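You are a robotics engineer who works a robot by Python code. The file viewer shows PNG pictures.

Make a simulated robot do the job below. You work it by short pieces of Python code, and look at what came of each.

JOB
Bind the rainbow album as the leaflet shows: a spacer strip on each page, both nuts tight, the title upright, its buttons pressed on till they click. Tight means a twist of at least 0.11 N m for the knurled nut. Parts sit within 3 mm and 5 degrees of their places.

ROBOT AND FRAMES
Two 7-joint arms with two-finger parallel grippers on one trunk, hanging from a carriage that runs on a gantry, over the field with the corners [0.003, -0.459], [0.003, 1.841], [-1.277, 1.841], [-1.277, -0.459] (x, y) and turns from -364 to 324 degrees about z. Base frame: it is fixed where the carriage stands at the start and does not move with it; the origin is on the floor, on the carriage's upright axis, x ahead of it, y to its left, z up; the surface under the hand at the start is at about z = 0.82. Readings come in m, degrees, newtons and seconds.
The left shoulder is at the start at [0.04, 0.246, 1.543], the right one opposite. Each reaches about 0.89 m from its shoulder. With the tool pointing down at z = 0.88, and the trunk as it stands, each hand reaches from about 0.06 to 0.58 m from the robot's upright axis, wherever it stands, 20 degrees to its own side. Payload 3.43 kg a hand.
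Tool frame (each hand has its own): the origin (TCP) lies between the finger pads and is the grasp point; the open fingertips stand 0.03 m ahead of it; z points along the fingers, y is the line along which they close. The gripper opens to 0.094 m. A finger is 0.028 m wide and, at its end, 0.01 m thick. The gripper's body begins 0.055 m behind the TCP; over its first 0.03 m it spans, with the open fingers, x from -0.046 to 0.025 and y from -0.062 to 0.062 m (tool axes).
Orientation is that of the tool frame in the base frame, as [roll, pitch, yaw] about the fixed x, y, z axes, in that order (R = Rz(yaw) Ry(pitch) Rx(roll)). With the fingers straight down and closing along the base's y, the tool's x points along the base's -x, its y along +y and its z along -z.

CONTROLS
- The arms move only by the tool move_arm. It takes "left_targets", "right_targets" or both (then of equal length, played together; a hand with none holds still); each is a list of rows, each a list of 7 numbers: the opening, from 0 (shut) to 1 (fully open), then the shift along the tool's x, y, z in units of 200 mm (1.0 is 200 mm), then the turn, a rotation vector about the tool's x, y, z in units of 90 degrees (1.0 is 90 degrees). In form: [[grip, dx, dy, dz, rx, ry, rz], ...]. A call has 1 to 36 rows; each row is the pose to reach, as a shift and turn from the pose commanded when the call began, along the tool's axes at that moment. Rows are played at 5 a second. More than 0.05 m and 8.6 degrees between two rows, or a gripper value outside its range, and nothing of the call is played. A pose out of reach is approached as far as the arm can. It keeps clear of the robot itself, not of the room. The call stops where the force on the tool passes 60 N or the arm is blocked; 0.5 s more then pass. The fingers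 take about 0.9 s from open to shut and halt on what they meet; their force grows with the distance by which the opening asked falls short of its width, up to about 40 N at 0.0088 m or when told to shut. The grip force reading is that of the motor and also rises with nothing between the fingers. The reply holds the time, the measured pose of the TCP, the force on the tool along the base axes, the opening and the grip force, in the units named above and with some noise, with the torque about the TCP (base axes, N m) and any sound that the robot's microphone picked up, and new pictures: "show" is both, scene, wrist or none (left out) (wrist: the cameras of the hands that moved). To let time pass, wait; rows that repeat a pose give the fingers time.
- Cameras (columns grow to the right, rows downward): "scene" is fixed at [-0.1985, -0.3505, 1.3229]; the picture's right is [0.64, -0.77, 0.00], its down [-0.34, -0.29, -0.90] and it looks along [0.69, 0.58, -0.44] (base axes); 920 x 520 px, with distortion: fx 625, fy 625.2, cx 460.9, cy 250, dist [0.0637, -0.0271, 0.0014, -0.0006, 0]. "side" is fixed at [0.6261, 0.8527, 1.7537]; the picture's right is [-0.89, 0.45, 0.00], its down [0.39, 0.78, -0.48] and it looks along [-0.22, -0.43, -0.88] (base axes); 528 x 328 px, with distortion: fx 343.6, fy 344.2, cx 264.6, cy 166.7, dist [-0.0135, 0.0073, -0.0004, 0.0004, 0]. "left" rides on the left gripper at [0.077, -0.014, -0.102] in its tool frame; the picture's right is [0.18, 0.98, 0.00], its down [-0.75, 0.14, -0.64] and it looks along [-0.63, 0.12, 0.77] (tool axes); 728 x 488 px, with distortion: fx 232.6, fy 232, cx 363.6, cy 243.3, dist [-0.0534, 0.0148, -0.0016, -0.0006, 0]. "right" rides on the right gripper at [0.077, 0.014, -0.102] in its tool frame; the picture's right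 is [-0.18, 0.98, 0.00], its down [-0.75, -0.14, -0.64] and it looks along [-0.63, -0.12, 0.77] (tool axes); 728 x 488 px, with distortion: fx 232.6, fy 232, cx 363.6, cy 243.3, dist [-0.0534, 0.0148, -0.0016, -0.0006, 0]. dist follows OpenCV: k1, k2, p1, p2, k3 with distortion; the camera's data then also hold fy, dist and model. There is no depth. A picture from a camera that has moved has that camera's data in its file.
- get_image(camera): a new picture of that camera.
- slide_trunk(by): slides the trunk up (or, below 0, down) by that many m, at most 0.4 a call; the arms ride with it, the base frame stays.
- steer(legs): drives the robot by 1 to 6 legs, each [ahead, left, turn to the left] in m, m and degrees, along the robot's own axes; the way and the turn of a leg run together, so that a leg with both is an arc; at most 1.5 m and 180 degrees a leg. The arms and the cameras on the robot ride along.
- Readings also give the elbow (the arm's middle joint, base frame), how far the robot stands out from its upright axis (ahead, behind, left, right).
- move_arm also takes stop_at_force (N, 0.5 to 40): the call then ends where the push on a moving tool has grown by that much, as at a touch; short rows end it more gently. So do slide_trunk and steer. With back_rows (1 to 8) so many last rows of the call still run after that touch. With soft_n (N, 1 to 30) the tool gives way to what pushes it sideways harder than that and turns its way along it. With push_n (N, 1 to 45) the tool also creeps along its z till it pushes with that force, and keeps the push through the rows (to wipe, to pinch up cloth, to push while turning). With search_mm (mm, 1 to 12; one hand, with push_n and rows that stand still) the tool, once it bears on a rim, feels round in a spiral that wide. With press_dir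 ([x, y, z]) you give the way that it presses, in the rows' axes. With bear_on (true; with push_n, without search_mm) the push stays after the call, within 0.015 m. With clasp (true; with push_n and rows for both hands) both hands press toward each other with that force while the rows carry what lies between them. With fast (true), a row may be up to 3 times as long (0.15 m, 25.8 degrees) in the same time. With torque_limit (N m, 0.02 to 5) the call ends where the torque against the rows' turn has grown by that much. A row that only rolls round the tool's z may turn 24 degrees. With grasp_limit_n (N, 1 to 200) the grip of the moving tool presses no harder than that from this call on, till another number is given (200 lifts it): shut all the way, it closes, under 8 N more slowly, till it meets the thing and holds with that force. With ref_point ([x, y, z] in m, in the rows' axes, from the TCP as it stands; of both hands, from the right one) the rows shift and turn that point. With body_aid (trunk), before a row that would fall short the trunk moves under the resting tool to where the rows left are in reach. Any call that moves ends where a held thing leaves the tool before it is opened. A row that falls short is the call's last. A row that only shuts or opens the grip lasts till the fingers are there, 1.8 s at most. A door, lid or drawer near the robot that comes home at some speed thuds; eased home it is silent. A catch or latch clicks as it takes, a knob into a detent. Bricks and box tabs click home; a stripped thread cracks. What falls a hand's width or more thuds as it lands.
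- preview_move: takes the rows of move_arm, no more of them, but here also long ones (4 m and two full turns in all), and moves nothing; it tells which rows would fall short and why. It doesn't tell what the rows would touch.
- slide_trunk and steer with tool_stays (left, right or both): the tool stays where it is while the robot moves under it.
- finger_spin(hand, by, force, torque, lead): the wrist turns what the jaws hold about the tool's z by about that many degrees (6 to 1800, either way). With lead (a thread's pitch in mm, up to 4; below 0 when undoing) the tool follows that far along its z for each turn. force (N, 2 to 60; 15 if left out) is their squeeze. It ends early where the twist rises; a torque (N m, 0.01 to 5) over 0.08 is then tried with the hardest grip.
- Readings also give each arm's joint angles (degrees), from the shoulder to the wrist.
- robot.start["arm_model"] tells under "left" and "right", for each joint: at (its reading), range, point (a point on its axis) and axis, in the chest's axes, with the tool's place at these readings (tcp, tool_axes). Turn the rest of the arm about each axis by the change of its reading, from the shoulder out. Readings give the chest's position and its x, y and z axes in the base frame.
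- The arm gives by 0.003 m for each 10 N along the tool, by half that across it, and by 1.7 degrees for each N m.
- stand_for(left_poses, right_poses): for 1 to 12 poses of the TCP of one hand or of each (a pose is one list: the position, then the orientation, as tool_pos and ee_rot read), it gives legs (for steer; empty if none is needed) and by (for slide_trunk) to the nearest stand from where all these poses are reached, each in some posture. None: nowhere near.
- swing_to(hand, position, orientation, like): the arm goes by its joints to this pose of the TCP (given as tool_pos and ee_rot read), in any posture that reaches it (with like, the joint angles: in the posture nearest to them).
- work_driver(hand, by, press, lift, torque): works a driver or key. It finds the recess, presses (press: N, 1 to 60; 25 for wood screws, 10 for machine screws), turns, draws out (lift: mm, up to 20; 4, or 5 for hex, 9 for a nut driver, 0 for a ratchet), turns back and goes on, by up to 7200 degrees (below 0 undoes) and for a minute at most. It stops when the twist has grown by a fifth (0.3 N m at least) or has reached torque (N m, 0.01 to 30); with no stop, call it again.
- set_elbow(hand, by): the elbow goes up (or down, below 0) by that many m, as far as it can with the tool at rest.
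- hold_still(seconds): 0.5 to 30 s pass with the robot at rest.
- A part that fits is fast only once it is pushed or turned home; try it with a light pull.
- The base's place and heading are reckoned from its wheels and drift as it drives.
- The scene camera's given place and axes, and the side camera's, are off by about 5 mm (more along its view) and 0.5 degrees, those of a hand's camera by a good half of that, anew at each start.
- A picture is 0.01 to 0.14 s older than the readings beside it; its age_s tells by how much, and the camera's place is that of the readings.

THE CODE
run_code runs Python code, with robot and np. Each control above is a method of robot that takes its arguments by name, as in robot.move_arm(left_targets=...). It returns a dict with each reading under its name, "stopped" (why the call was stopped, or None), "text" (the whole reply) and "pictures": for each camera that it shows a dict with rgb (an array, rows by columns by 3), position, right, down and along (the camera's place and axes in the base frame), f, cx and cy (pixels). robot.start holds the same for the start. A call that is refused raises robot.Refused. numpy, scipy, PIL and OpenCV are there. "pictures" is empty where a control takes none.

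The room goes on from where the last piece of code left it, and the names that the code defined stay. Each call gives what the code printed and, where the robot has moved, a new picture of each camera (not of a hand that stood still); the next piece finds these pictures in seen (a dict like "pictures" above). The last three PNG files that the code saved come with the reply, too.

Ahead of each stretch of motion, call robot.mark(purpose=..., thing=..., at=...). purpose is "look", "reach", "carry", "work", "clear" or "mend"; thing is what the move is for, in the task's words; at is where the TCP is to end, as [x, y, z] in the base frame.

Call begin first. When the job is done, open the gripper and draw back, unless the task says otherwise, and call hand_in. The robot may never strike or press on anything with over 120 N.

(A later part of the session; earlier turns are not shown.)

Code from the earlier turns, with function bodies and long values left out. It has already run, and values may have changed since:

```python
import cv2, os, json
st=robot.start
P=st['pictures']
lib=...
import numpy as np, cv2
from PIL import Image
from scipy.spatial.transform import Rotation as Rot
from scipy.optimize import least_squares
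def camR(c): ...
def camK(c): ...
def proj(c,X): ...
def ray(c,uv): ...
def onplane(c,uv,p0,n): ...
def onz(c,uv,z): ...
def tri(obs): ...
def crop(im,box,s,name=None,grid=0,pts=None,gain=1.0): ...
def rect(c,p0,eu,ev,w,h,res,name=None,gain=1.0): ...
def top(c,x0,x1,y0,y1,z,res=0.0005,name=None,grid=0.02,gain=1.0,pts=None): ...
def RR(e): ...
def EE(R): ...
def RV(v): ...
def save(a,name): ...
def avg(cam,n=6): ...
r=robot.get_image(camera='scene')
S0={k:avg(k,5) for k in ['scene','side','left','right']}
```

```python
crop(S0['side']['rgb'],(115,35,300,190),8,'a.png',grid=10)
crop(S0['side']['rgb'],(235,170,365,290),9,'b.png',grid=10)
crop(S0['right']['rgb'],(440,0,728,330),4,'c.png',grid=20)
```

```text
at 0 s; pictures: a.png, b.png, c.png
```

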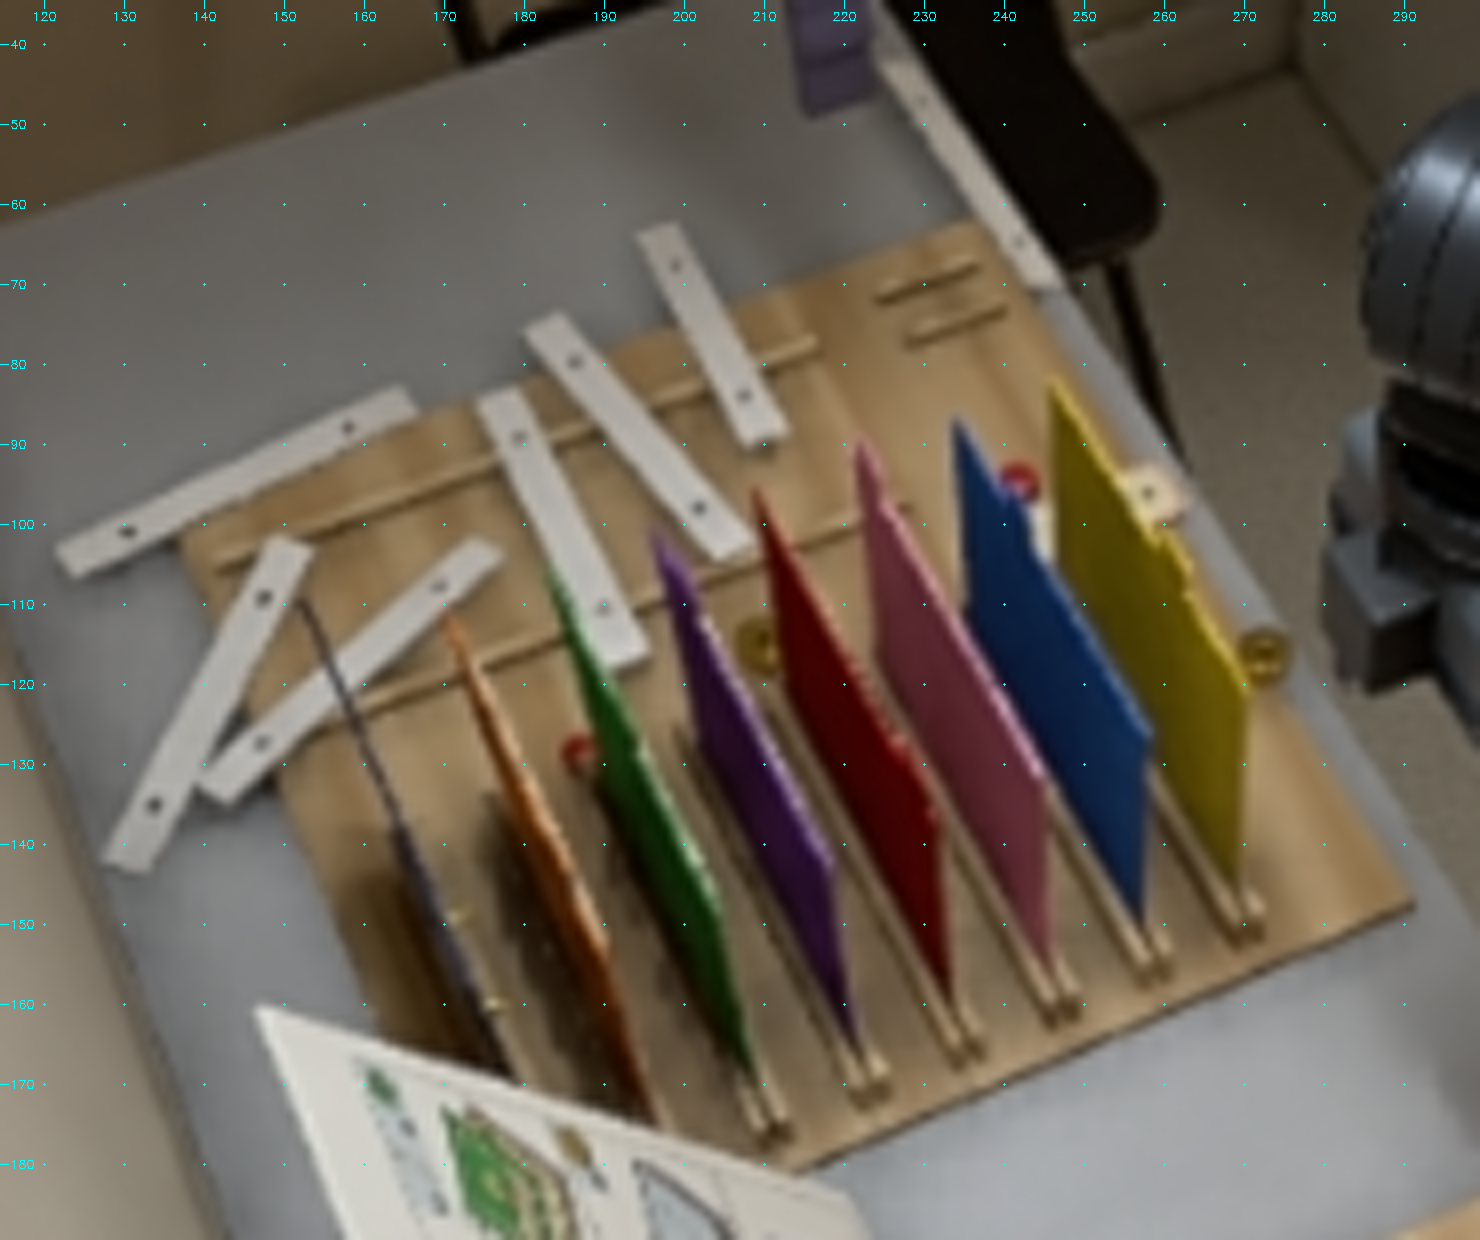

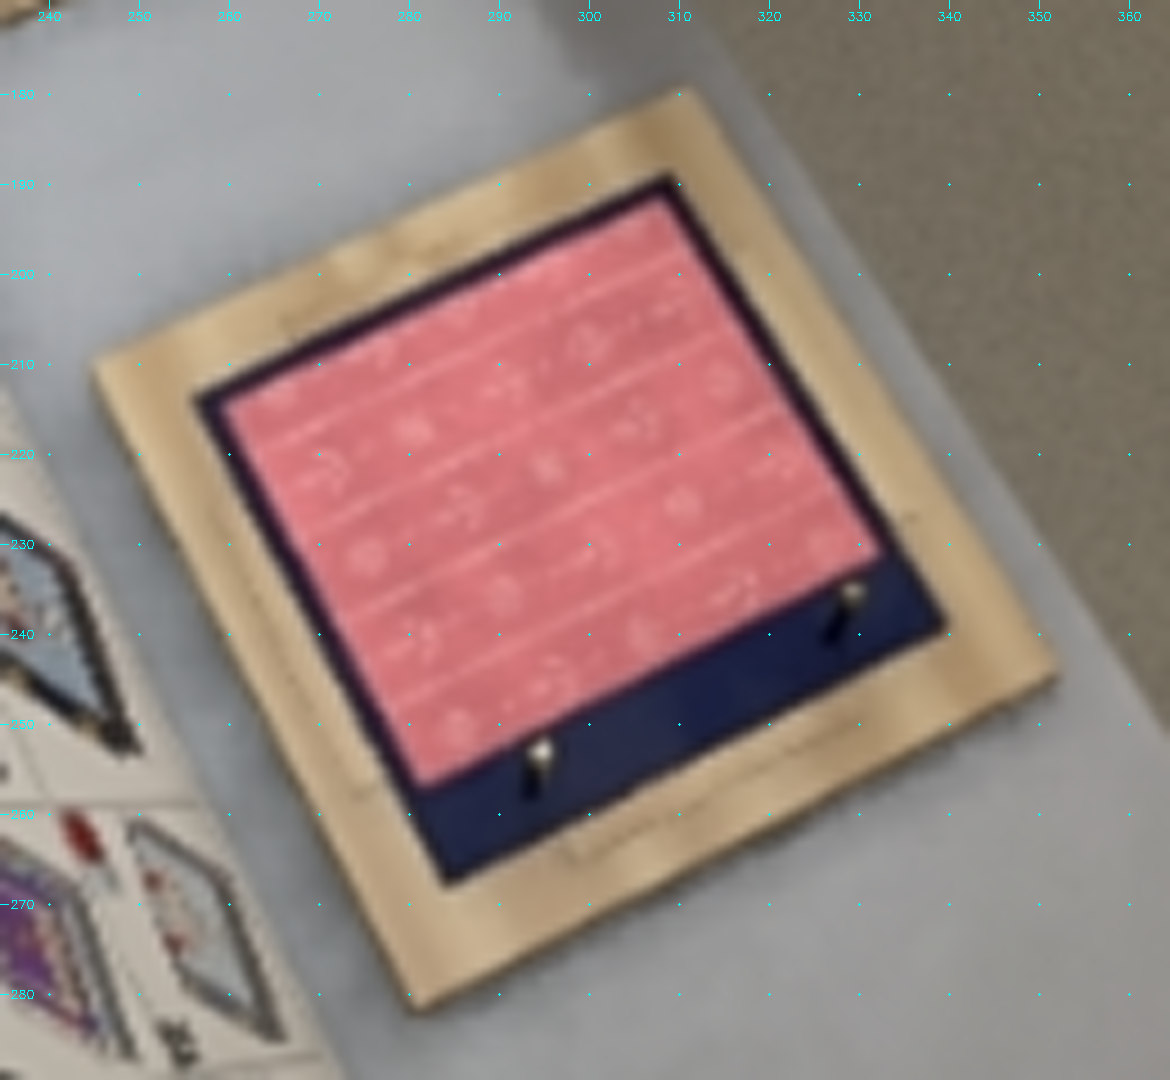

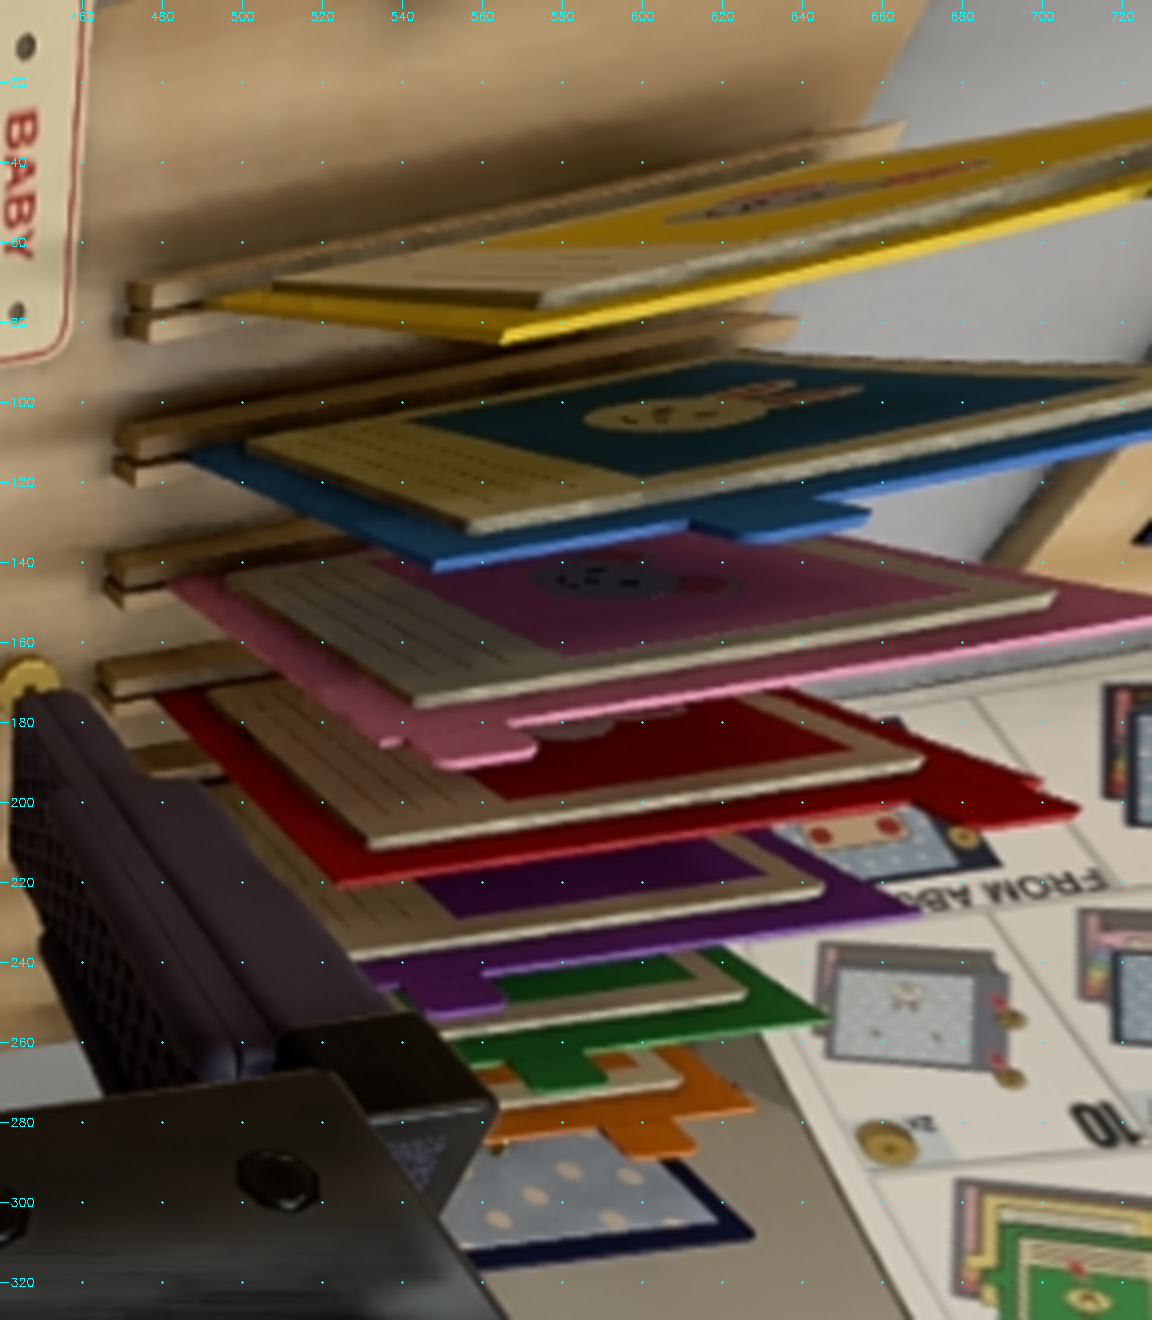

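```python
def px(crp,p): x0,y0,s=crp; return (x0+(p[0]+.5)/s-.5,y0+(p[1]+.5)/s-.5)
cA=('scene',(170,170,8)); cB=('scene',(470,230,6)); cC=('scene',(290,130,6))
lA=('left',(0,0,4)); lB=('left',(290,80,5)); rC=('right',(170,0,4)); rP=('right',(440,0,4))
sA=('side',(115,35,8)); sB=('side',(235,170,9))
O={
'postA_base':[(cA,(402,410)),(lB,(1100,437)),(sB,(832,640))],
'postB_base':[(cA,(785,278)),(lB,(940,713)),(sB,(530,794))],
'postA_tip':[(cA,(371,231)),(lB,(1180,500))],
'postB_tip':[(cA,(762,110)),(lB,(988,789))],
'pink_nl':[(cA,(333,467)),(lB,(1107,334)),(sB,(883,552))],
'pink_nr':[(cA,(680,640)),(lB,(666,233)),(sB,(660,195))],
'pink_fr':[(cA,(1268,407)),(lB,(512,710)),(sB,(220,408))],
'pink_fl':[(cA,(925,265)),(sB,(421,790))],
'board_nr':[(cA,(648,762)),(lB,(580,70)),(sB,(688,86))],
'board_nl':[(cA,(75,467)),(lB,(1333,258)),(sB,(1060,668))],
's1a':[(cB,(198,1080)),(rC,(501,125)),(sA,(1018,243))],
's1b':[(cB,(677,1331)),(rC,(173,227)),(sA,(922,101))],
's2a':[(cB,(433,590)),(rC,(761,640)),(sA,(744,396)),(lA,(183,553))],
's2b':[(cB,(828,838)),(rC,(495,664)),(sA,(676,265))],
's3a':[(cB,(362,462)),(rC,(902,717)),(sA,(699,508))],
's3b':[(cB,(778,583)),(rC,(654,802)),(sA,(575,361)),(lA,(140,681))],
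's4a':[(cB,(379,331)),(rC,(993,830)),(sA,(603,608))],
's4b':[(cB,(739,470)),(rC,(748,868)),(sA,(519,437)),(lA,(297,781))],
's5a':[(cB,(661,124)),(rC,(1010,1076)),(sA,(263,743))],
's5b':[(cB,(649,322)),(rC,(895,945)),(sA,(439,586))],
's6a':[(cB,(743,111)),(sA,(155,804))],
's6b':[(cB,(863,251)),(rC,(857,1058)),(sA,(264,598)),(lA,(522,1004))],
's7a':[(cB,(1158,287)),(rC,(748,1120)),(sA,(128,531)),(lA,(436,1038))],
's7b':[(cB,(1039,460)),(rC,(678,984)),(sA,(348,428)),(lA,(286,878))],
't1':[(cC,(714,1307)),(rC,(1105,46)),(lA,(369,105)),(sA,(1148,493))],
't2':[(cC,(897,1191)),(rC,(1097,312)),(lA,(481,365))],
'nut1':[(cC,(387,1116)),(lA,(750,186)),(sA,(1265,655))],
'nut2':[(cC,(1195,951)),(rC,(1109,690))],
'but1':[(cC,(955,1238)),(rC,(1008,286)),(lA,(350,300))],
'but2':[(cC,(1333,820)),(sA,(580,752))],
'yel_r':[(cC,(744,562)),(lA,(122,507)),(rP,(503,340)),(sA,(1052,378))],
'yel_l':[(cC,(257,386)),(lA,(968,655))],
'blu_r':[(cC,(862,510)),(lA,(265,697)),(rP,(435,568)),(sA,(957,417))],
'blu_l':[(cC,(382,342)),(sA,(1150,735))],
'pin_r':[(cC,(972,455)),(rP,(381,743))],
'red_r':[(cC,(1079,408)),(lA,(447,958)),(rP,(335,885)),(sA,(757,487))],
'red_l':[(cC,(607,264)),(rP,(1045,782))],
'pur_l':[(cC,(708,227)),(rP,(922,912))],
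'pur_r':[(lA,(512,1054)),(sA,(654,530))],
'gre_l':[(cC,(807,191)),(rP,(828,1016))],
'ora_l':[(cC,(896,156)),(rP,(756,1107))],
'cov_l':[(cC,(981,48)),(rP,(755,1238))],
'cov_r':[(lA,(606,1315)),(sA,(302,600))],
'tray_nl':[(cC,(50,988)),(lA,(1218,272)),(sA,(1416,903))],
'rail1_n':[(cB,(52,580)),(rC,(969,463))],
'rail2_n':[(cB,(410,745)),(rC,(675,521))],
}
OBS={k:[(c[0],px(c[1],p)) for c,p in v] for k,v in O.items()}
def pert(c,d):
    c=dict(c); R=Rot.from_rotvec(d[3:6]).as_matrix()
    c['position']=c['position']+d[:3]
    for k in ['right','down','along']: c[k]=R@c[k]
    return c
names=list(OBS); cams=['scene','side','left','right']
X0=np.array([tri([(S0[c],uv) for c,uv in OBS[k]])[0] for k in names])
sig={'scene':(.005,.5),'side':(.005,.5),'left':(.003,.3),'right':(.003,.3)}
def res(v):
    D=v[:24].reshape(4,6); X=v[24:].reshape(-1,3); C={c:pert(S0[c],D[i]) for i,c in enumerate(cams)}
    r=[]
    for i,c in enumerate(cams): r+=list(D[i,:3]/sig[c][0])+list(D[i,3:]/np.radians(sig[c][1]))
    for k,x in zip(names,X):
        for c,uv in OBS[k]: r+=list((proj(C[c],x)[0]-uv)/0.35)
    return np.array(r)
sol=least_squares(res,np.r_[np.zeros(24),X0.ravel()],loss='soft_l1',x_scale=0.001)
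D=sol.x[:24].reshape(4,6); X=dict(zip(names,sol.x[24:].reshape(-1,3)))
C0={c:pert(S0[c],D[i]) for i,c in enumerate(cams)}
for i,c in enumerate(cams): print(c,D[i,:3]*1000,np.degrees(D[i,3:]))
for k in names: print(k,np.round(X[k]*1000,1),[np.round(proj(C0[c],X[k])[0]-uv,1).tolist() for c,uv in OBS[k]])
for s in ['s1','s2','s3','s4','s5','s6','s7']: print(s,np.linalg.norm(X[s+'a']-X[s+'b']))
print(np.linalg.norm(X['postA_base']-X['postB_base']),np.linalg.norm(X['t1']-X['t2']))
```

```text
scene [3.2581 1.3726 1.3304] [-0.4957  0.0507 -0.3685]
side [ 4.1123 -2.8481  3.682 ] [ 0.0347  0.3368 -0.1035]
left [-1.4408  0.7225  0.0115] [-0.0282 -0.1982  0.1203]
right [-0.8607 -0.2894 -1.7971] [-0.0548 -0.0797  0.1485]
postA_base [349.5 682.1 839. ] [[0.3, 0.1], [0.4, -0.0], [-0.2, -0.1]]
postB_base [453.3 682.5 839.6] [[-0.1, 0.1], [-0.1, 0.2], [0.3, 0.0]]
postA_tip [349.  680.9 884.7] [[0.0, 0.0], [0.0, -0.0]]
postB_tip [452.2 680.8 884.7] [[-0.3, 0.1], [-0.1, 0.2]]
pink_nl [321.6 665.7 839.4] [[-0.1, -0.0], [0.0, -0.0], [-0.4, 0.0]]
pink_nr [321.6 532.  839. ] [[0.0, -0.2], [-0.1, -0.1], [0.1, 0.4]]
pink_fr [481.3 532.3 838.6] [[0.2, 0.1], [0.1, 0.1], [0.3, -0.1]]
pink_fl [482.5 666.2 838.5] [[-0.1, 0.0], [-0.2, -0.0]]
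board_nr [290.3 499.  833.4] [[-0.3, -0.0], [-0.3, 0.1], [0.2, 0.1]]
board_nl [290.3 720.8 834.1] [[0.2, -0.1], [-0.0, -0.2], [0.1, 0.2]]
s1a [277.7 -25.  827.8] [[0.0, -0.0], [0.0, -0.0], [0.0, 0.0]]
s1b [ 280.3 -128.8  827.5] [[-0.0, -0.0], [-0.0, -0.0], [-0.0, 0.2]]
s2a [428.9  19.8 844.5] [[0.2, -0.1], [0.1, 0.0], [0.2, -0.1], [0.1, -0.1]]
s2b [424.9 -82.7 828.2] [[-0.1, 0.0], [-0.0, -0.0], [-0.3, -0.0]]
s3a [469.   66.3 840.6] [[-0.0, 0.1], [0.0, 0.1], [0.2, -0.1]]
s3b [487.9 -35.7 840.2] [[-0.0, 0.1], [0.1, 0.2], [0.0, 0.1], [-0.1, -0.1]]
s4a [525.1  98.6 840.6] [[0.1, 0.0], [0.1, 0.0], [0.1, 0.0]]
s4b [525.3  -4.9 840.4] [[-0.1, 0.0], [-0.1, -0.0], [-0.0, 0.2], [-0.0, 0.1]]
s5a [673.5 102.1 842. ] [[-0.1, 0.1], [-0.0, 0.1], [-0.0, -0.0]]
s5b [582.6  52.5 835.3] [[-0.0, 0.0], [-0.1, 0.1], [0.1, 0.1]]
s6a [722.2 100.9 828.1] [[0.1, -0.0], [0.1, 0.1]]
s6b [650.6  26.4 837.2] [[0.0, 0.1], [0.1, -0.0], [0.0, -0.1], [0.0, 0.1]]
s7a [692.4 -38.9 832.3] [[0.1, -0.1], [0.1, -0.1], [-0.0, -0.0], [0.0, -0.1]]
s7b [589.8 -52.9 832.2] [[-0.1, -0.0], [-0.2, -0.0], [-0.1, -0.2], [0.1, 0.0]]
t1 [291.7 139.4 832.1] [[0.6, -0.0], [0.1, -0.1], [0.0, -0.0], [0.0, 0.3]]
t2 [351.6 138.6 832.4] [[0.3, -0.1], [0.1, -0.1], [0.1, -0.1]]
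nut1 [288.5 242.8 841.2] [[0.4, -0.1], [0.2, -0.2], [0.0, -0.4]]
nut2 [471.  143.3 841.9] [[-0.1, 0.0], [-0.0, 0.0]]
but1 [340.1 111.4 836.7] [[0.0, 0.3], [0.2, -0.0], [-0.1, 0.2]]
but2 [558.5 161.8 837.5] [[0.2, -0.1], [0.5, 0.1]]
yel_r [352.9 184.8 979.1] [[-0.5, -0.0], [-0.0, 0.1], [-0.1, -0.0], [-0.2, -0.1]]
yel_l [353.2 348.8 978.8] [[0.2, -0.2], [0.1, -0.1]]
blu_r [392.5 185.  978.8] [[-0.5, -0.3], [0.1, -0.0], [-0.2, -0.0], [-0.3, -0.4]]
blu_l [392.2 347.6 979. ] [[-0.1, 0.0], [-0.2, -0.0]]
pin_r [431.  183.8 980.2] [[-0.1, -0.0], [-0.0, 0.0]]
red_r [472.3 184.6 978.4] [[-0.1, 0.6], [-0.1, 0.1], [0.1, 0.0], [-0.3, 0.2]]
red_l [471.6 347.6 979. ] [[-0.3, -0.4], [-0.1, -0.0]]
pur_l [511.3 347.7 978.3] [[-0.0, -0.0], [-0.0, -0.0]]
pur_r [511.8 185.  978.3] [[0.1, -0.0], [-0.0, -0.4]]
gre_l [548.  344.2 980. ] [[0.0, 0.0], [0.0, 0.0]]
ora_l [592.  349.1 978.1] [[0.2, 0.1], [0.1, -0.0]]
cov_l [637.4 355.3 999. ] [[0.1, 0.1], [0.1, -0.0]]
cov_r [635.7 178.9 999.6] [[-0.0, 0.0], [0.0, 0.0]]
tray_nl [286.9 370.9 827.6] [[-0.0, 0.0], [-0.0, 0.0], [-0.0, 0.0]]
rail1_n [386.5  97.1 835.4] [[-0.1, 0.0], [-0.0, 0.0]]
rail2_n [386.7  -1.9 835.2] [[-0.0, 0.0], [-0.0, 0.0]]
s1 0.1038915054527078
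s2 0.1039007859283894
s3 0.10375135587902386
s4 0.10351907064512142
s5 0.10377409258679506
s6 0.10380215684864538
s7 0.10360254406651521
0.10379760717868271 0.05982380807551849
at 0 s; pictures: none, as the robot has not moved
```

```python
top(C0['right'],0.24,0.76,-0.2,0.2,0.835,0.0004,'a.png',gain=1.3)
top(C0['left'],0.24,0.56,0.36,0.80,0.821,0.0004,'b.png')
a=crop(S0['scene']['rgb'],(215,0,325,155),7,None,grid=10,gain=2.2)
b=crop(S0['side']['rgb'],(265,25,355,180),7,None,grid=10,gain=1.5)
save(np.hstack([a,b]),'c.png')
# table's near edge from two cameras
def edge_pts(c,p0,p1,n=25,w=5):
    g=c['rgb'].astype(np.float32).mean(2); out=[]
    p0=np.array(p0,float);p1=np.array(p1,float); t=(p1-p0)/np.linalg.norm(p1-p0); nn=np.array([-t[1],t[0]])
    for s in np.linspace(0,1,n):
        q=p0+(p1-p0)*s; d=np.arange(-w,w,0.1)
        pts=(q+d[:,None]*nn).astype(np.float32)
        v=cv2.remap(g,pts[:,0][None],pts[:,1][None],cv2.INTER_CUBIC)[0]
        gr=np.abs(np.gradient(cv2.GaussianBlur(v[None],(0,0),5)[0])); out.append(q+d[np.argmax(gr)]*nn)
    return np.array(out)
e1=edge_pts(C0['left'],(200,24),(560,112)); e2=edge_pts(C0['scene'],(100,200),(290,305),w=4)
for z in [0.818,0.821,0.824]:
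    print(z,np.round(onz(C0['left'],e1,z)[::4,:2]*1000,1).tolist()); print('   ',np.round(onz(C0['scene'],e2,z)[::4,:2]*1000,1).tolist())
```

```text
0.818 [[267.2, 249.5], [267.4, 317.0], [267.9, 388.0], [267.9, 462.6], [268.1, 541.9], [268.0, 627.6], [268.0, 721.5]]
    [[268.8, 998.8], [269.6, 865.8], [269.0, 744.7], [268.7, 636.1], [268.1, 537.6], [267.6, 448.2], [268.1, 367.4]]
0.821 [[267.1, 251.1], [267.4, 318.0], [267.8, 388.4], [267.9, 462.4], [268.1, 541.1], [267.9, 626.1], [268.0, 719.2]]
    [[266.0, 990.9], [266.9, 858.6], [266.2, 738.2], [265.9, 630.3], [265.3, 532.3], [264.9, 443.5], [265.3, 363.1]]
0.824 [[267.0, 252.7], [267.3, 319.0], [267.8, 388.8], [267.8, 462.2], [268.0, 540.2], [267.9, 624.5], [267.9, 716.8]]
    [[263.3, 982.9], [264.1, 851.4], [263.5, 731.8], [263.2, 624.5], [262.6, 527.1], [262.1, 438.7], [262.6, 358.9]]
at 0 s; pictures: a.png, b.png, c.png
```

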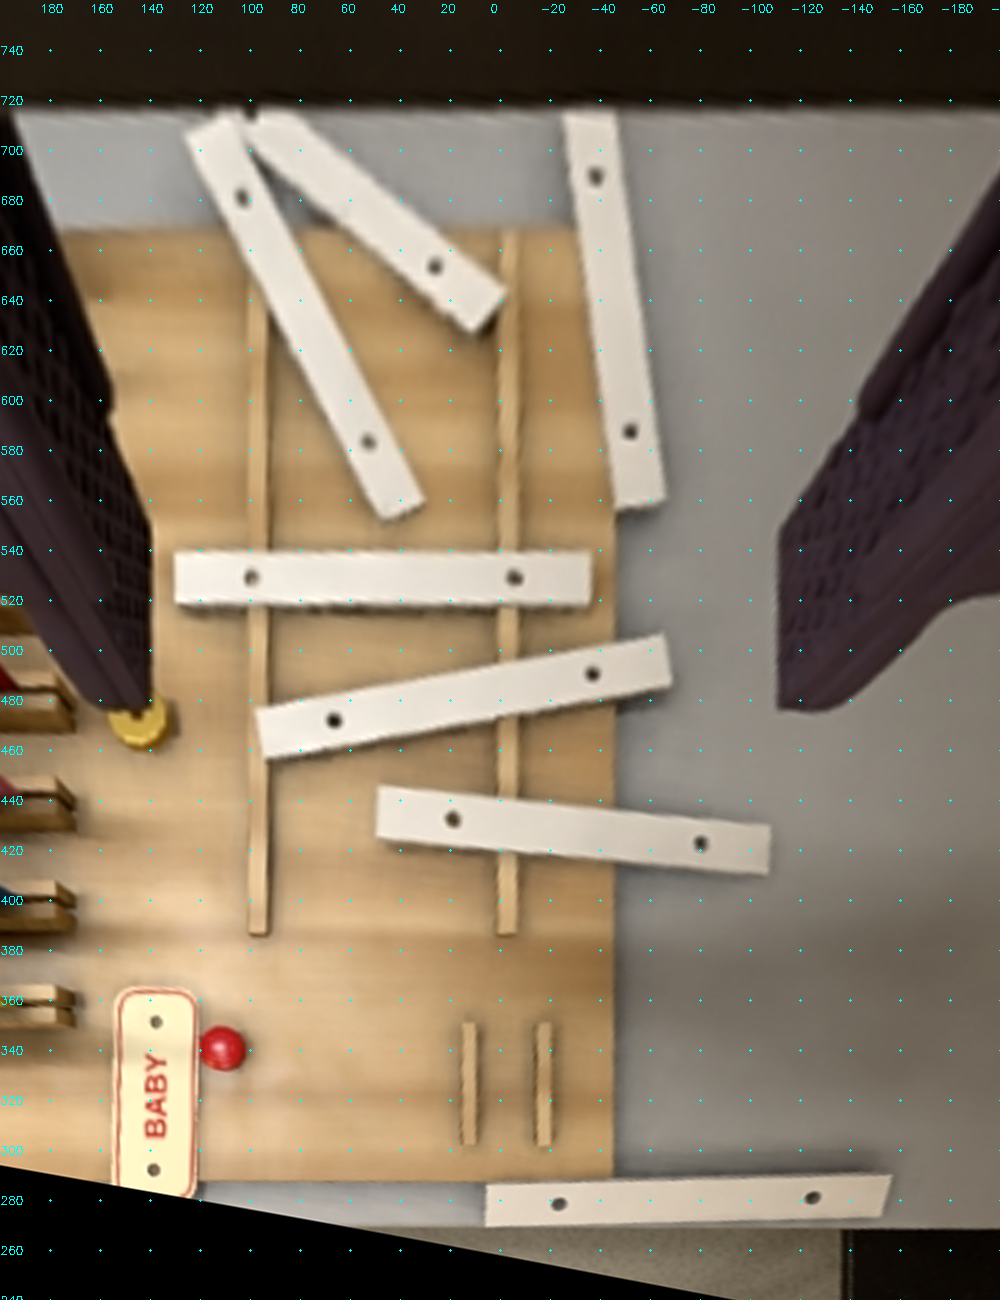

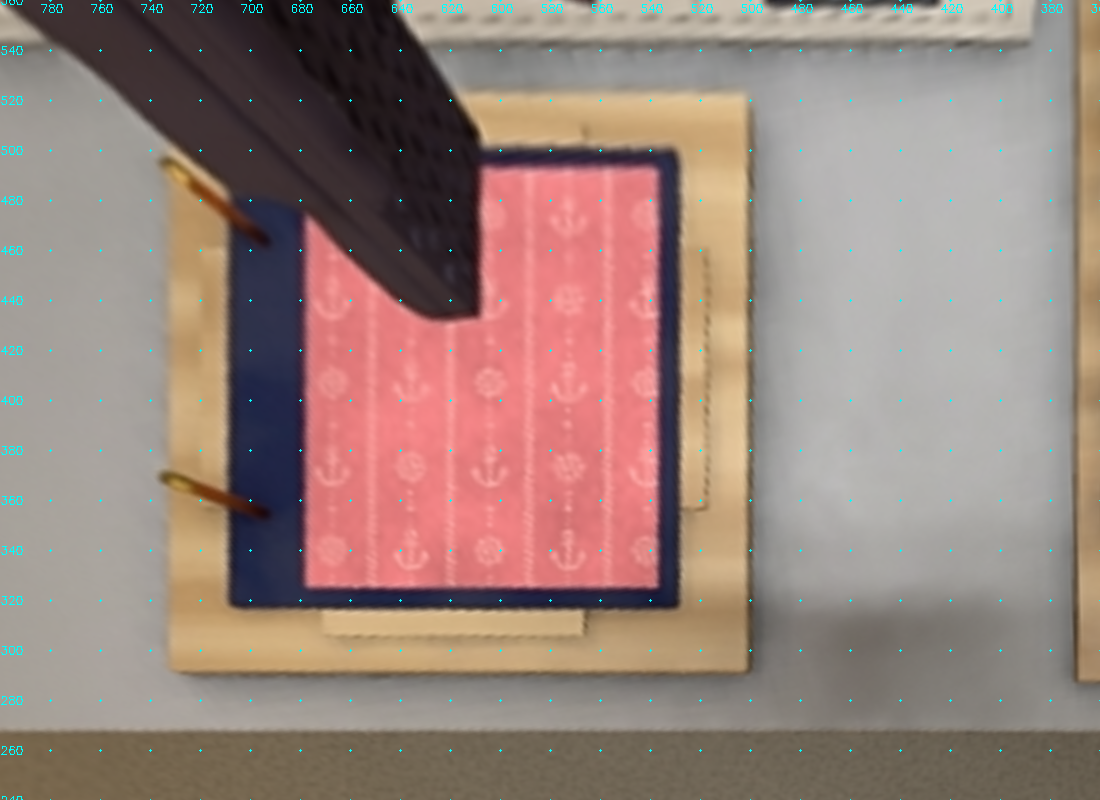

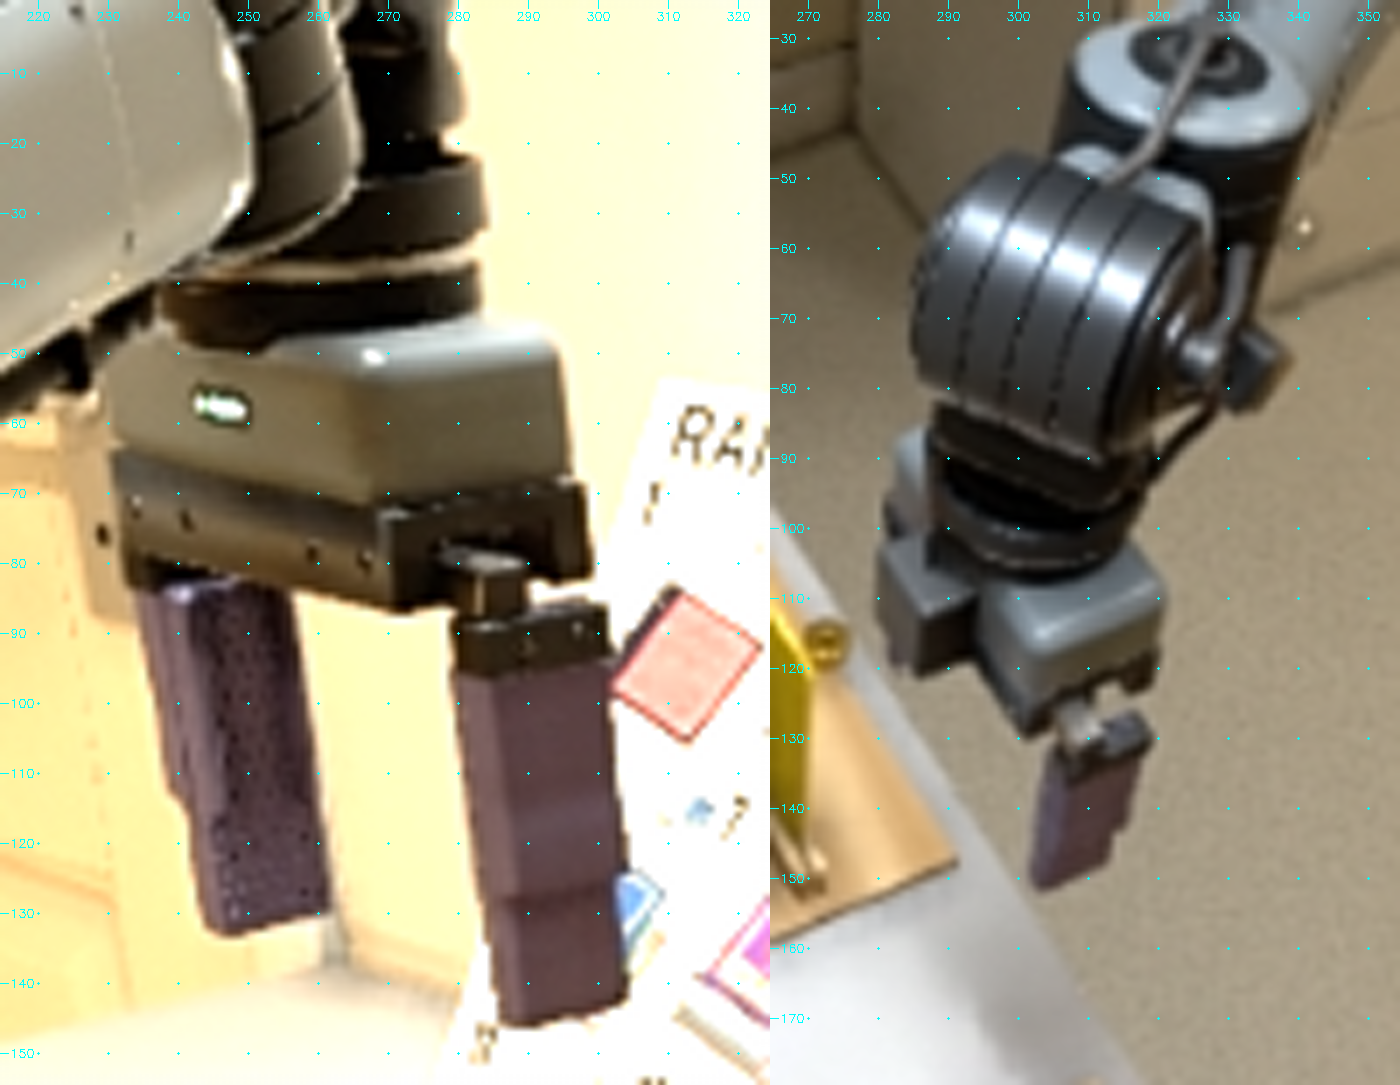

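```python
kin=r'''
AM=robot.start['arm_model']
def rodr(a,t):
    K=np.array([[0,-a[2],a[1]],[a[2],0,-a[0]],[-a[1],a[0],0]]); return np.eye(3)+np.sin(t)*K+(1-np.cos(t))*K@K
ARM={h:dict(q0=np.radians(m['at']),lim=np.radians(m['range']),p=np.array(m['point']),a=np.array(m['axis'])/np.linalg.norm(m['axis'],axis=1,keepdims=True),tcp=np.array(m['tcp']),R=Rot.from_matrix(np.array(m['tool_axes']).T).as_matrix()) for h,m in AM.items()}
def fk(h,q):
    A=ARM[h]; R=np.eye(3); t=np.zeros(3); Ps=[];As=[]
    for i in range(7):
        Ps.append(R@A['p'][i]+t); As.append(R@A['a'][i])
        Ri=rodr(A['a'][i],q[i]-A['q0'][i]); t=R@(A['p'][i]-Ri@A['p'][i])+t; R=R@Ri
    return R@A['tcp']+t,R@A['R'],np.array(Ps),np.array(As)
def ik(h,p,R,q,it=60,null=0.15):
    A=ARM[h]; q=q.copy(); lo,hi=A['lim'].T; mid=(lo+hi)/2; hw=(hi-lo)/2
    for k in range(it):
        x,Rc,Ps,As=fk(h,q)
        e=np.r_[p-x,0.3*Rot.from_matrix(R@Rc.T).as_rotvec()]
        J=np.vstack([np.cross(As,x-Ps).T,0.3*As.T])
        Ji=J.T@np.linalg.inv(J@J.T+2e-4*np.eye(6))
        u=(q-mid)/hw; g=-u**5/hw
        dq=Ji@e+((np.eye(7)-Ji@J)@g*null if k<it-8 else 0)
        m=np.abs(dq).max()
        if m>0.3: dq*=0.3/m
        q=np.clip(q+dq,lo,hi)
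    x,Rc,Ps,As=fk(h,q)
    err=np.linalg.norm(np.r_[p-x,0.3*Rot.from_matrix(R@Rc.T).as_rotvec()])
    return q,err,np.degrees(np.minimum(q-lo,hi-q).min()),Ps
def chest(x,y,hd,z): return np.array([x,y,z]),RV([0,0,hd])
def ikw(h,ch,p,R,q,**k):
    o,Rc=ch; q,e,m,Ps=ik(h,Rc.T@(np.array(p)-o),Rc.T@R,q,**k); return q,e,m,Ps@Rc.T+o
def axes(z,x):
    z=np.array(z,float); z/=np.linalg.norm(z); x=np.array(x,float); x=x-z*(x@z); x/=np.linalg.norm(x); return np.array([x,np.cross(z,x),z]).T
def down(a):
    """fingers down, tool x pointing to azimuth a"""
    return axes([0,0,-1],[np.cos(np.radians(a)),np.sin(np.radians(a)),0])
'''
open('kin.py','w').write(kin); exec(kin)
Rpick=axes([0,1,0],[0,0,1]); Rplace=axes([1,0,0],[0,-1,0])
poses={'yel':([.353,.18,.95],Rpick),'red':([.472,.18,.95],Rpick),'cov':([.636,.175,.97],Rpick),'covup':([.636,.175,1.15],Rpick),
'place':([.315,.56,.87],RV([-8,0,0])@Rplace),'placeup':([.315,.56,.95],Rplace),
'sp':([.401,.681,.87],down(180)),'spup':([.401,.681,.95],down(180)),'nutB':([.453,.681,.92],down(180)),
's1':([.279,-.077,.85],down(270)),'s1b':([.279,-.077,.85],down(90)),'s4':([.525,.047,.865],down(270)),'s4b':([.525,.047,.865],down(90)),'s5':([.628,.077,.865],down(209)),'s6':([.686,.064,.86],down(226)),'s7':([.641,-.046,.86],down(188)),'title':([.311,.139,.86],down(180))}
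import time
t0=time.time()
for hd,sy,z in [(0,.2,1.25),(20,.2,1.3),(30,.2,1.33),(45,.2,1.35),(45,.15,1.35),(60,.2,1.35),(60,.15,1.4)]:
    y=sy+0.246*np.cos(np.radians(hd))-0.04*np.sin(np.radians(hd))
    ch=chest(0,y,hd,z); print('hd',hd,'y',round(y,3),'z',z)
    for k,(p,R) in poses.items():
        best=None
        for q0 in [ARM['right']['q0'],np.radians([30,30,0,60,0,-60,0]),np.radians([30,30,0,60,0,0,-90]),np.radians([30,30,0,60,0,30,90])]:
            q,e,m,Ps=ikw('right',ch,p,R,q0,it=40)
            sc=m-e*5000
            if best is None or sc>best[0]: best=(sc,q,e,m,Ps)
        print('   ',k,np.round(np.degrees(best[1])),'e %.3f m %.0f'%(best[2],best[3]),'elbow',np.round(best[4][3],2))
print(time.time()-t0)
```

```text
lbow [0.09 0.22 0.96]
    s1b [ -16.   -5.   62.  117.   37. -109.   12.] e 0.000 m 6 elbow [0.05 0.18 0.97]
    s4 [ 39.  79. -62.  94. -68. -10.  30.] e 0.000 m 16 elbow [ 0.3  -0.09  1.24]
    s4b [  34.   79.  -55.   94.  -70.  -11. -150.] e 0.000 m 14 elbow [ 0.3  -0.09  1.23]
    s5 [  20.   12.   34.   80.   -7. -104.  -38.] e 0.000 m 11 elbow [0.28 0.16 1.  ]
    s6 [ 33.  22.  35.  55. -45. -95. -22.] e 0.000 m 20 elbow [0.35 0.13 1.06]
    s7 [ 28.  25.  31.  58.  41. -97. -67.] e 0.000 m 18 elbow [0.33 0.11 1.05]
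    title [-57. 103.   4. 136. -43. -29. 150.] e 0.000 m 8 elbow [ 0.31 -0.08  1.32]
hd 30 y 0.393 z 1.33
    yel [-51.  39.  29.  99. -70.  56. 172.] e 0.000 m 0 elbow [ 0.11 -0.08  1.15]
    red [ -45.   72.   -9.   90.   19.   69. -128.] e 0.000 m 21 elbow [ 0.27 -0.11  1.23]
    cov [   7.   68.  -39.   61.    4.   80. -123.] e 0.000 m 35 elbow [ 0.35 -0.04  1.19]
    covup [ -40.   76.   28.   86.  -17.   71. -122.] e 0.000 m 26 elbow [ 0.3  -0.1   1.26]
    place [-15. -23. -40.  62.  78.  34. -84.] e 0.023 m 0 elbow [0.04 0.3  1.03]
    placeup [-22. -22. -47.  85.  73.  31. -94.] e 0.000 m 1 elbow [0.   0.28 1.04]
    sp [ 23. -14. -34.  72.  14. -98.  53.] e 0.000 m 9 elbow [0.24 0.36 1.04]
    spup [  27.  -13.  -36.   81.   18. -110.   51.] e 0.000 m 5 elbow [0.26 0.36 1.05]
    nutB [  31.  -14.  -32.   69.   25. -103.   39.] e 0.000 m 9 elbow [0.27 0.38 1.06]
    s1 [  18.   -6.  121.  114.  -53. -106. -129.] e 0.000 m 9 elbow [0.23 0.25 1.  ]
    s1b [ -14.  -12.   75.  115.   45. -105.    1.] e 0.000 m 10 elbow [0.08 0.2  1.  ]
    s4 [-38.  97.  -8. 101. -44.  -3.  42.] e 0.000 m 28 elbow [ 0.37 -0.07  1.34]
    s4b [ -27.   92.  -14.  100.  -49.   -5. -141.] e 0.000 m 31 elbow [ 0.35 -0.08  1.32]
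    s5 [  12.   11.   44.   85.   -2. -101.  -43.] e 0.000 m 14 elbow [0.28 0.17 1.01]
    s6 [ 23.  22.  49.  63. -45. -95. -23.] e 0.000 m 20 elbow [0.35 0.14 1.06]
    s7 [ 17.  24.  45.  66.  38. -96. -66.] e 0.000 m 19 elbow [0.33 0.12 1.05]
    title [-39.  -8.  18. 134.  52. -97. -41.] e 0.000 m 10 elbow [-0.03  0.14  1.05]
hd 45 y 0.346 z 1.35
    yel [-60.  24.  34.  99. -69.  56. 166.] e 0.000 m 6 elbow [ 0.14 -0.09  1.18]
    red [ -66.   59.    6.   92.   24.   68. -132.] e 0.000 m 0 elbow [ 0.3  -0.11  1.25]
    cov [ -36.   63.   -0.   67.   15.   78. -119.] e 0.000 m 30 elbow [ 0.37 -0.06  1.21]
    covup [ -60.   56.   56.   92.  -37.   67. -137.] e 0.000 m 6 elbow [ 0.31 -0.11  1.25]
    place [ -5. -23. -24.  50.  84.  37. -73.] e 0.080 m 0 elbow [0.1  0.3  1.04]
    placeup [-13. -23. -38.  75.  84.  30. -84.] e 0.025 m 0 elbow [0.06 0.27 1.05]
    sp [ 21.  -8. -25.  74.  17. -97.  54.] e 0.000 m 15 elbow [0.26 0.35 1.05]
    spup [  25.   -6.  -28.   83.   19. -109.   55.] e 0.000 m 6 elbow [0.28 0.35 1.06]
    nutB [  27.   -7.  -21.   74.   17. -103.   50.] e 0.000 m 12 elbow [0.29 0.36 1.06]
    s1 [  18.   -4.  141.  114.  -50. -101. -137.] e 0.000 m 6 elbow [0.26 0.26 1.02]
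    s1b [  4. -18. 112. 116.  20. -99.   5.] e 0.000 m 5 elbow [0.16 0.26 1.02]
    s4 [  -2.   -5.   70.  108.   -0. -102. -115.] e 0.000 m 13 elbow [0.2  0.2  1.01]
    s4b [ -11.    2.   53.  105.   44. -105.   39.] e 0.000 m 10 elbow [0.2  0.14 1.02]
    s5 [-43.  78.  13.  86. -58.  -6.  94.] e 0.000 m 23 elbow [ 0.42 -0.05  1.28]
    s6 [ 10.  17.  59.  77.  -0. -97. -62.] e 0.000 m 18 elbow [0.34 0.16 1.04]
    s7 [-47.  70.  25.  68. -63.  -4.  91.] e 0.000 m 19 elbow [ 0.39 -0.07  1.26]
    title [-64.  27.  26. 133. -67. -51. 118.] e 0.000 m 2 elbow [ 0.14 -0.1   1.19]
hd 45 y 0.296 z 1.35
    yel [-55.  19.  34. 104. -67.  48. 171.] e 0.000 m 1 elbow [ 0.12 -0.11  1.15]
    red [ -61.   61.    1.   97.   23.   60. -133.] e 0.000 m 5 elbow [ 0.32 -0.15  1.24]
    cov [ -33.   64.   -5.   73.   14.   70. -121.] e 0.000 m 33 elbow [ 0.38 -0.1   1.21]
    covup [ -54.   56.   51.   97.  -33.   60. -133.] e 0.000 m 12 elbow [ 0.32 -0.15  1.23]
    place [  47.   -9. -127.   60.    7. -115.   36.] e 0.073 m 0 elbow [0.31 0.36 1.11]
    placeup [ -5. -23. -35.  62.  84.  30. -80.] e 0.076 m 0 elbow [0.1  0.26 1.04]
    sp [ 32. -11. -17.  57. -30. -91.  96.] e 0.000 m 12 elbow [0.29 0.35 1.09]
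    spup [  31.  -12.  -27.   71.   19. -104.   55.] e 0.000 m 11 elbow [0.28 0.35 1.08]
    nutB [ 39. -11.  -7.  55. -43. -96. 101.] e 0.000 m 12 elbow [0.32 0.36 1.11]
    s1 [  24.  -10.  142.  120.  -52.  -99. -134.] e 0.000 m 5 elbow [0.25 0.26 1.03]
    s1b [-63.  -3.  58. 118. -74. -39. 162.] e 0.000 m 3 elbow [-0.   -0.06  1.18]
    s4 [  -4.   -8.   63.  111.   -1. -102. -107.] e 0.000 m 13 elbow [0.18 0.16 1.01]
    s4b [ -55.   61.   30.  106.  -67.  -23. -144.] e 0.000 m 11 elbow [ 0.34 -0.14  1.24]
    s5 [   3.    6.   52.   94.    8. -101.  -44.] e 0.000 m 14 elbow [0.27 0.13 1.02]
    s6 [ 10.  14.  54.  80.  -2. -97. -55.] e 0.000 m 18 elbow [0.33 0.13 1.04]
    s7 [-46.  72.  21.  75. -62.  -5. 100.] e 0.000 m 20 elbow [ 0.4  -0.11  1.26]
    title [-56.  54.   6. 135. -58. -52. 143.] e 0.000 m 9 elbow [ 0.3  -0.15  1.22]
hd 60 y 0.288 z 1.35
    yel [ -58.   64.  -48.   99.   82.   50. -125.] e 0.000 m 2 elbow [ 0.42 -0.06  1.24]
    red [ -63.   64.  -26.   87.   80.   53. -105.] e 0.000 m 3 elbow [ 0.42 -0.06  1.25]
    cov [-49.  57.  -4.  62.  69.  71. -81.] e 0.000 m 15 elbow [ 0.42 -0.05  1.2 ]
    covup [ -63.   36.   69.   96.  -49.   63. -144.] e 0.000 m 3 elbow [ 0.32 -0.11  1.23]
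    place [  3. -23.  -5.  49.  84.  40. -72.] e 0.116 m 0 elbow [0.14 0.31 1.04]
    placeup [ -7. -23. -23.  73.  84.  32. -82.] e 0.063 m 0 elbow [0.11 0.27 1.04]
    sp [ 21.  -3. -15.  76.  21. -98.  55.] e 0.000 m 17 elbow [0.28 0.34 1.05]
    spup [  24.   -0.  -18.   86.   20. -110.   57.] e 0.000 m 5 elbow [0.3  0.35 1.05]
    nutB [  26.   -0.  -11.   78.   20. -104.   51.] e 0.000 m 11 elbow [0.31 0.35 1.06]
    s1 [-44.  83. -90. 115.  49. -23.  36.] e 0.000 m 22 elbow [ 0.49 -0.01  1.3 ]
    s1b [  -1.  -20.  117.  114.   56. -102.  -21.] e 0.000 m 3 elbow [0.15 0.23 1.02]
    s4 [  -6.   -9.   79.  112.   19. -102. -128.] e 0.000 m 13 elbow [0.2  0.19 1.01]
    s4b [ -14.   -5.   67.  110.   49. -105.   35.] e 0.000 m 10 elbow [0.2  0.14 1.02]
    s5 [  -3.    6.   69.   97.   26. -102.  -63.] e 0.000 m 13 elbow [0.28 0.16 1.02]
    s6 [  3.  13.  76.  85.   2. -98. -64.] e 0.000 m 17 elbow [0.34 0.17 1.03]
    s7 [  1.  15.  96.  83. -21. -98. -24.] e 0.000 m 17 elbow [0.34 0.14 1.03]
    title [-66.   1.  34. 135. -65. -55. 106.] e 0.001 m 0 elbow [ 0.1  -0.07  1.19]
hd 60 y 0.238 z 1.4
    yel [-57.  10.  32.  96. -62.  51. 163.] e 0.000 m 9 elbow [ 0.17 -0.12  1.2 ]
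    red [ -42.   62.  -43.   81.   76.   49. -108.] e 0.000 m 8 elbow [ 0.43 -0.08  1.25]
    cov [ -45.   52.    4.   68.   23.   72. -120.] e 0.000 m 21 elbow [ 0.4  -0.09  1.23]
    covup [ -62.   39.   56.   97.  -34.   59. -140.] e 0.000 m 4 elbow [ 0.33 -0.15  1.27]
    place [  38.   -8. -106.   38.  -16. -115.   58.] e 0.023 m 0 elbow [0.27 0.36 1.13]
    placeup [  49.    2. -116.   67.    6. -115.   43.] e 0.114 m 0 elbow [0.34 0.37 1.17]
    sp [ 33.  -3. -11.  50. -30. -82. 100.] e 0.000 m 20 elbow [0.32 0.34 1.13]
    spup [ 30.  -6. -16.  67.  20. -98.  57.] e 0.000 m 17 elbow [0.29 0.34 1.12]
    nutB [ 38.  -1.  -3.  50. -43. -88. 106.] e 0.000 m 22 elbow [0.35 0.36 1.15]
    s1 [-44.  78. -77. 114.  36. -28.  38.] e 0.000 m 22 elbow [ 0.48 -0.07  1.32]
    s1b [ 17. -19. 130. 114.  40. -88. -18.] e 0.000 m 4 elbow [0.2  0.26 1.08]
    s4 [  6. -10.  97. 104. -55. -96. -72.] e 0.000 m 13 elbow [0.22 0.19 1.06]
    s4b [ -9.  -8.  62. 104.  53. -95.  34.] e 0.000 m 15 elbow [0.2  0.13 1.06]
    s5 [ -0.   2.  67.  92.  14. -94. -50.] e 0.000 m 21 elbow [0.27 0.14 1.06]
    s6 [-38.  84. -15.  76. -37.   6.  92.] e 0.000 m 28 elbow [ 0.52 -0.02  1.35]
    s7 [  1.  12.  80.  79.  31. -91. -59.] e 0.000 m 24 elbow [0.33 0.11 1.07]
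    title [-55. -11.  30. 127. -50. -66.  81.] e 0.000 m 11 elbow [ 0.06 -0.05  1.18]
7.982762813568115
at 0 s; pictures: none, as the robot has not moved
```

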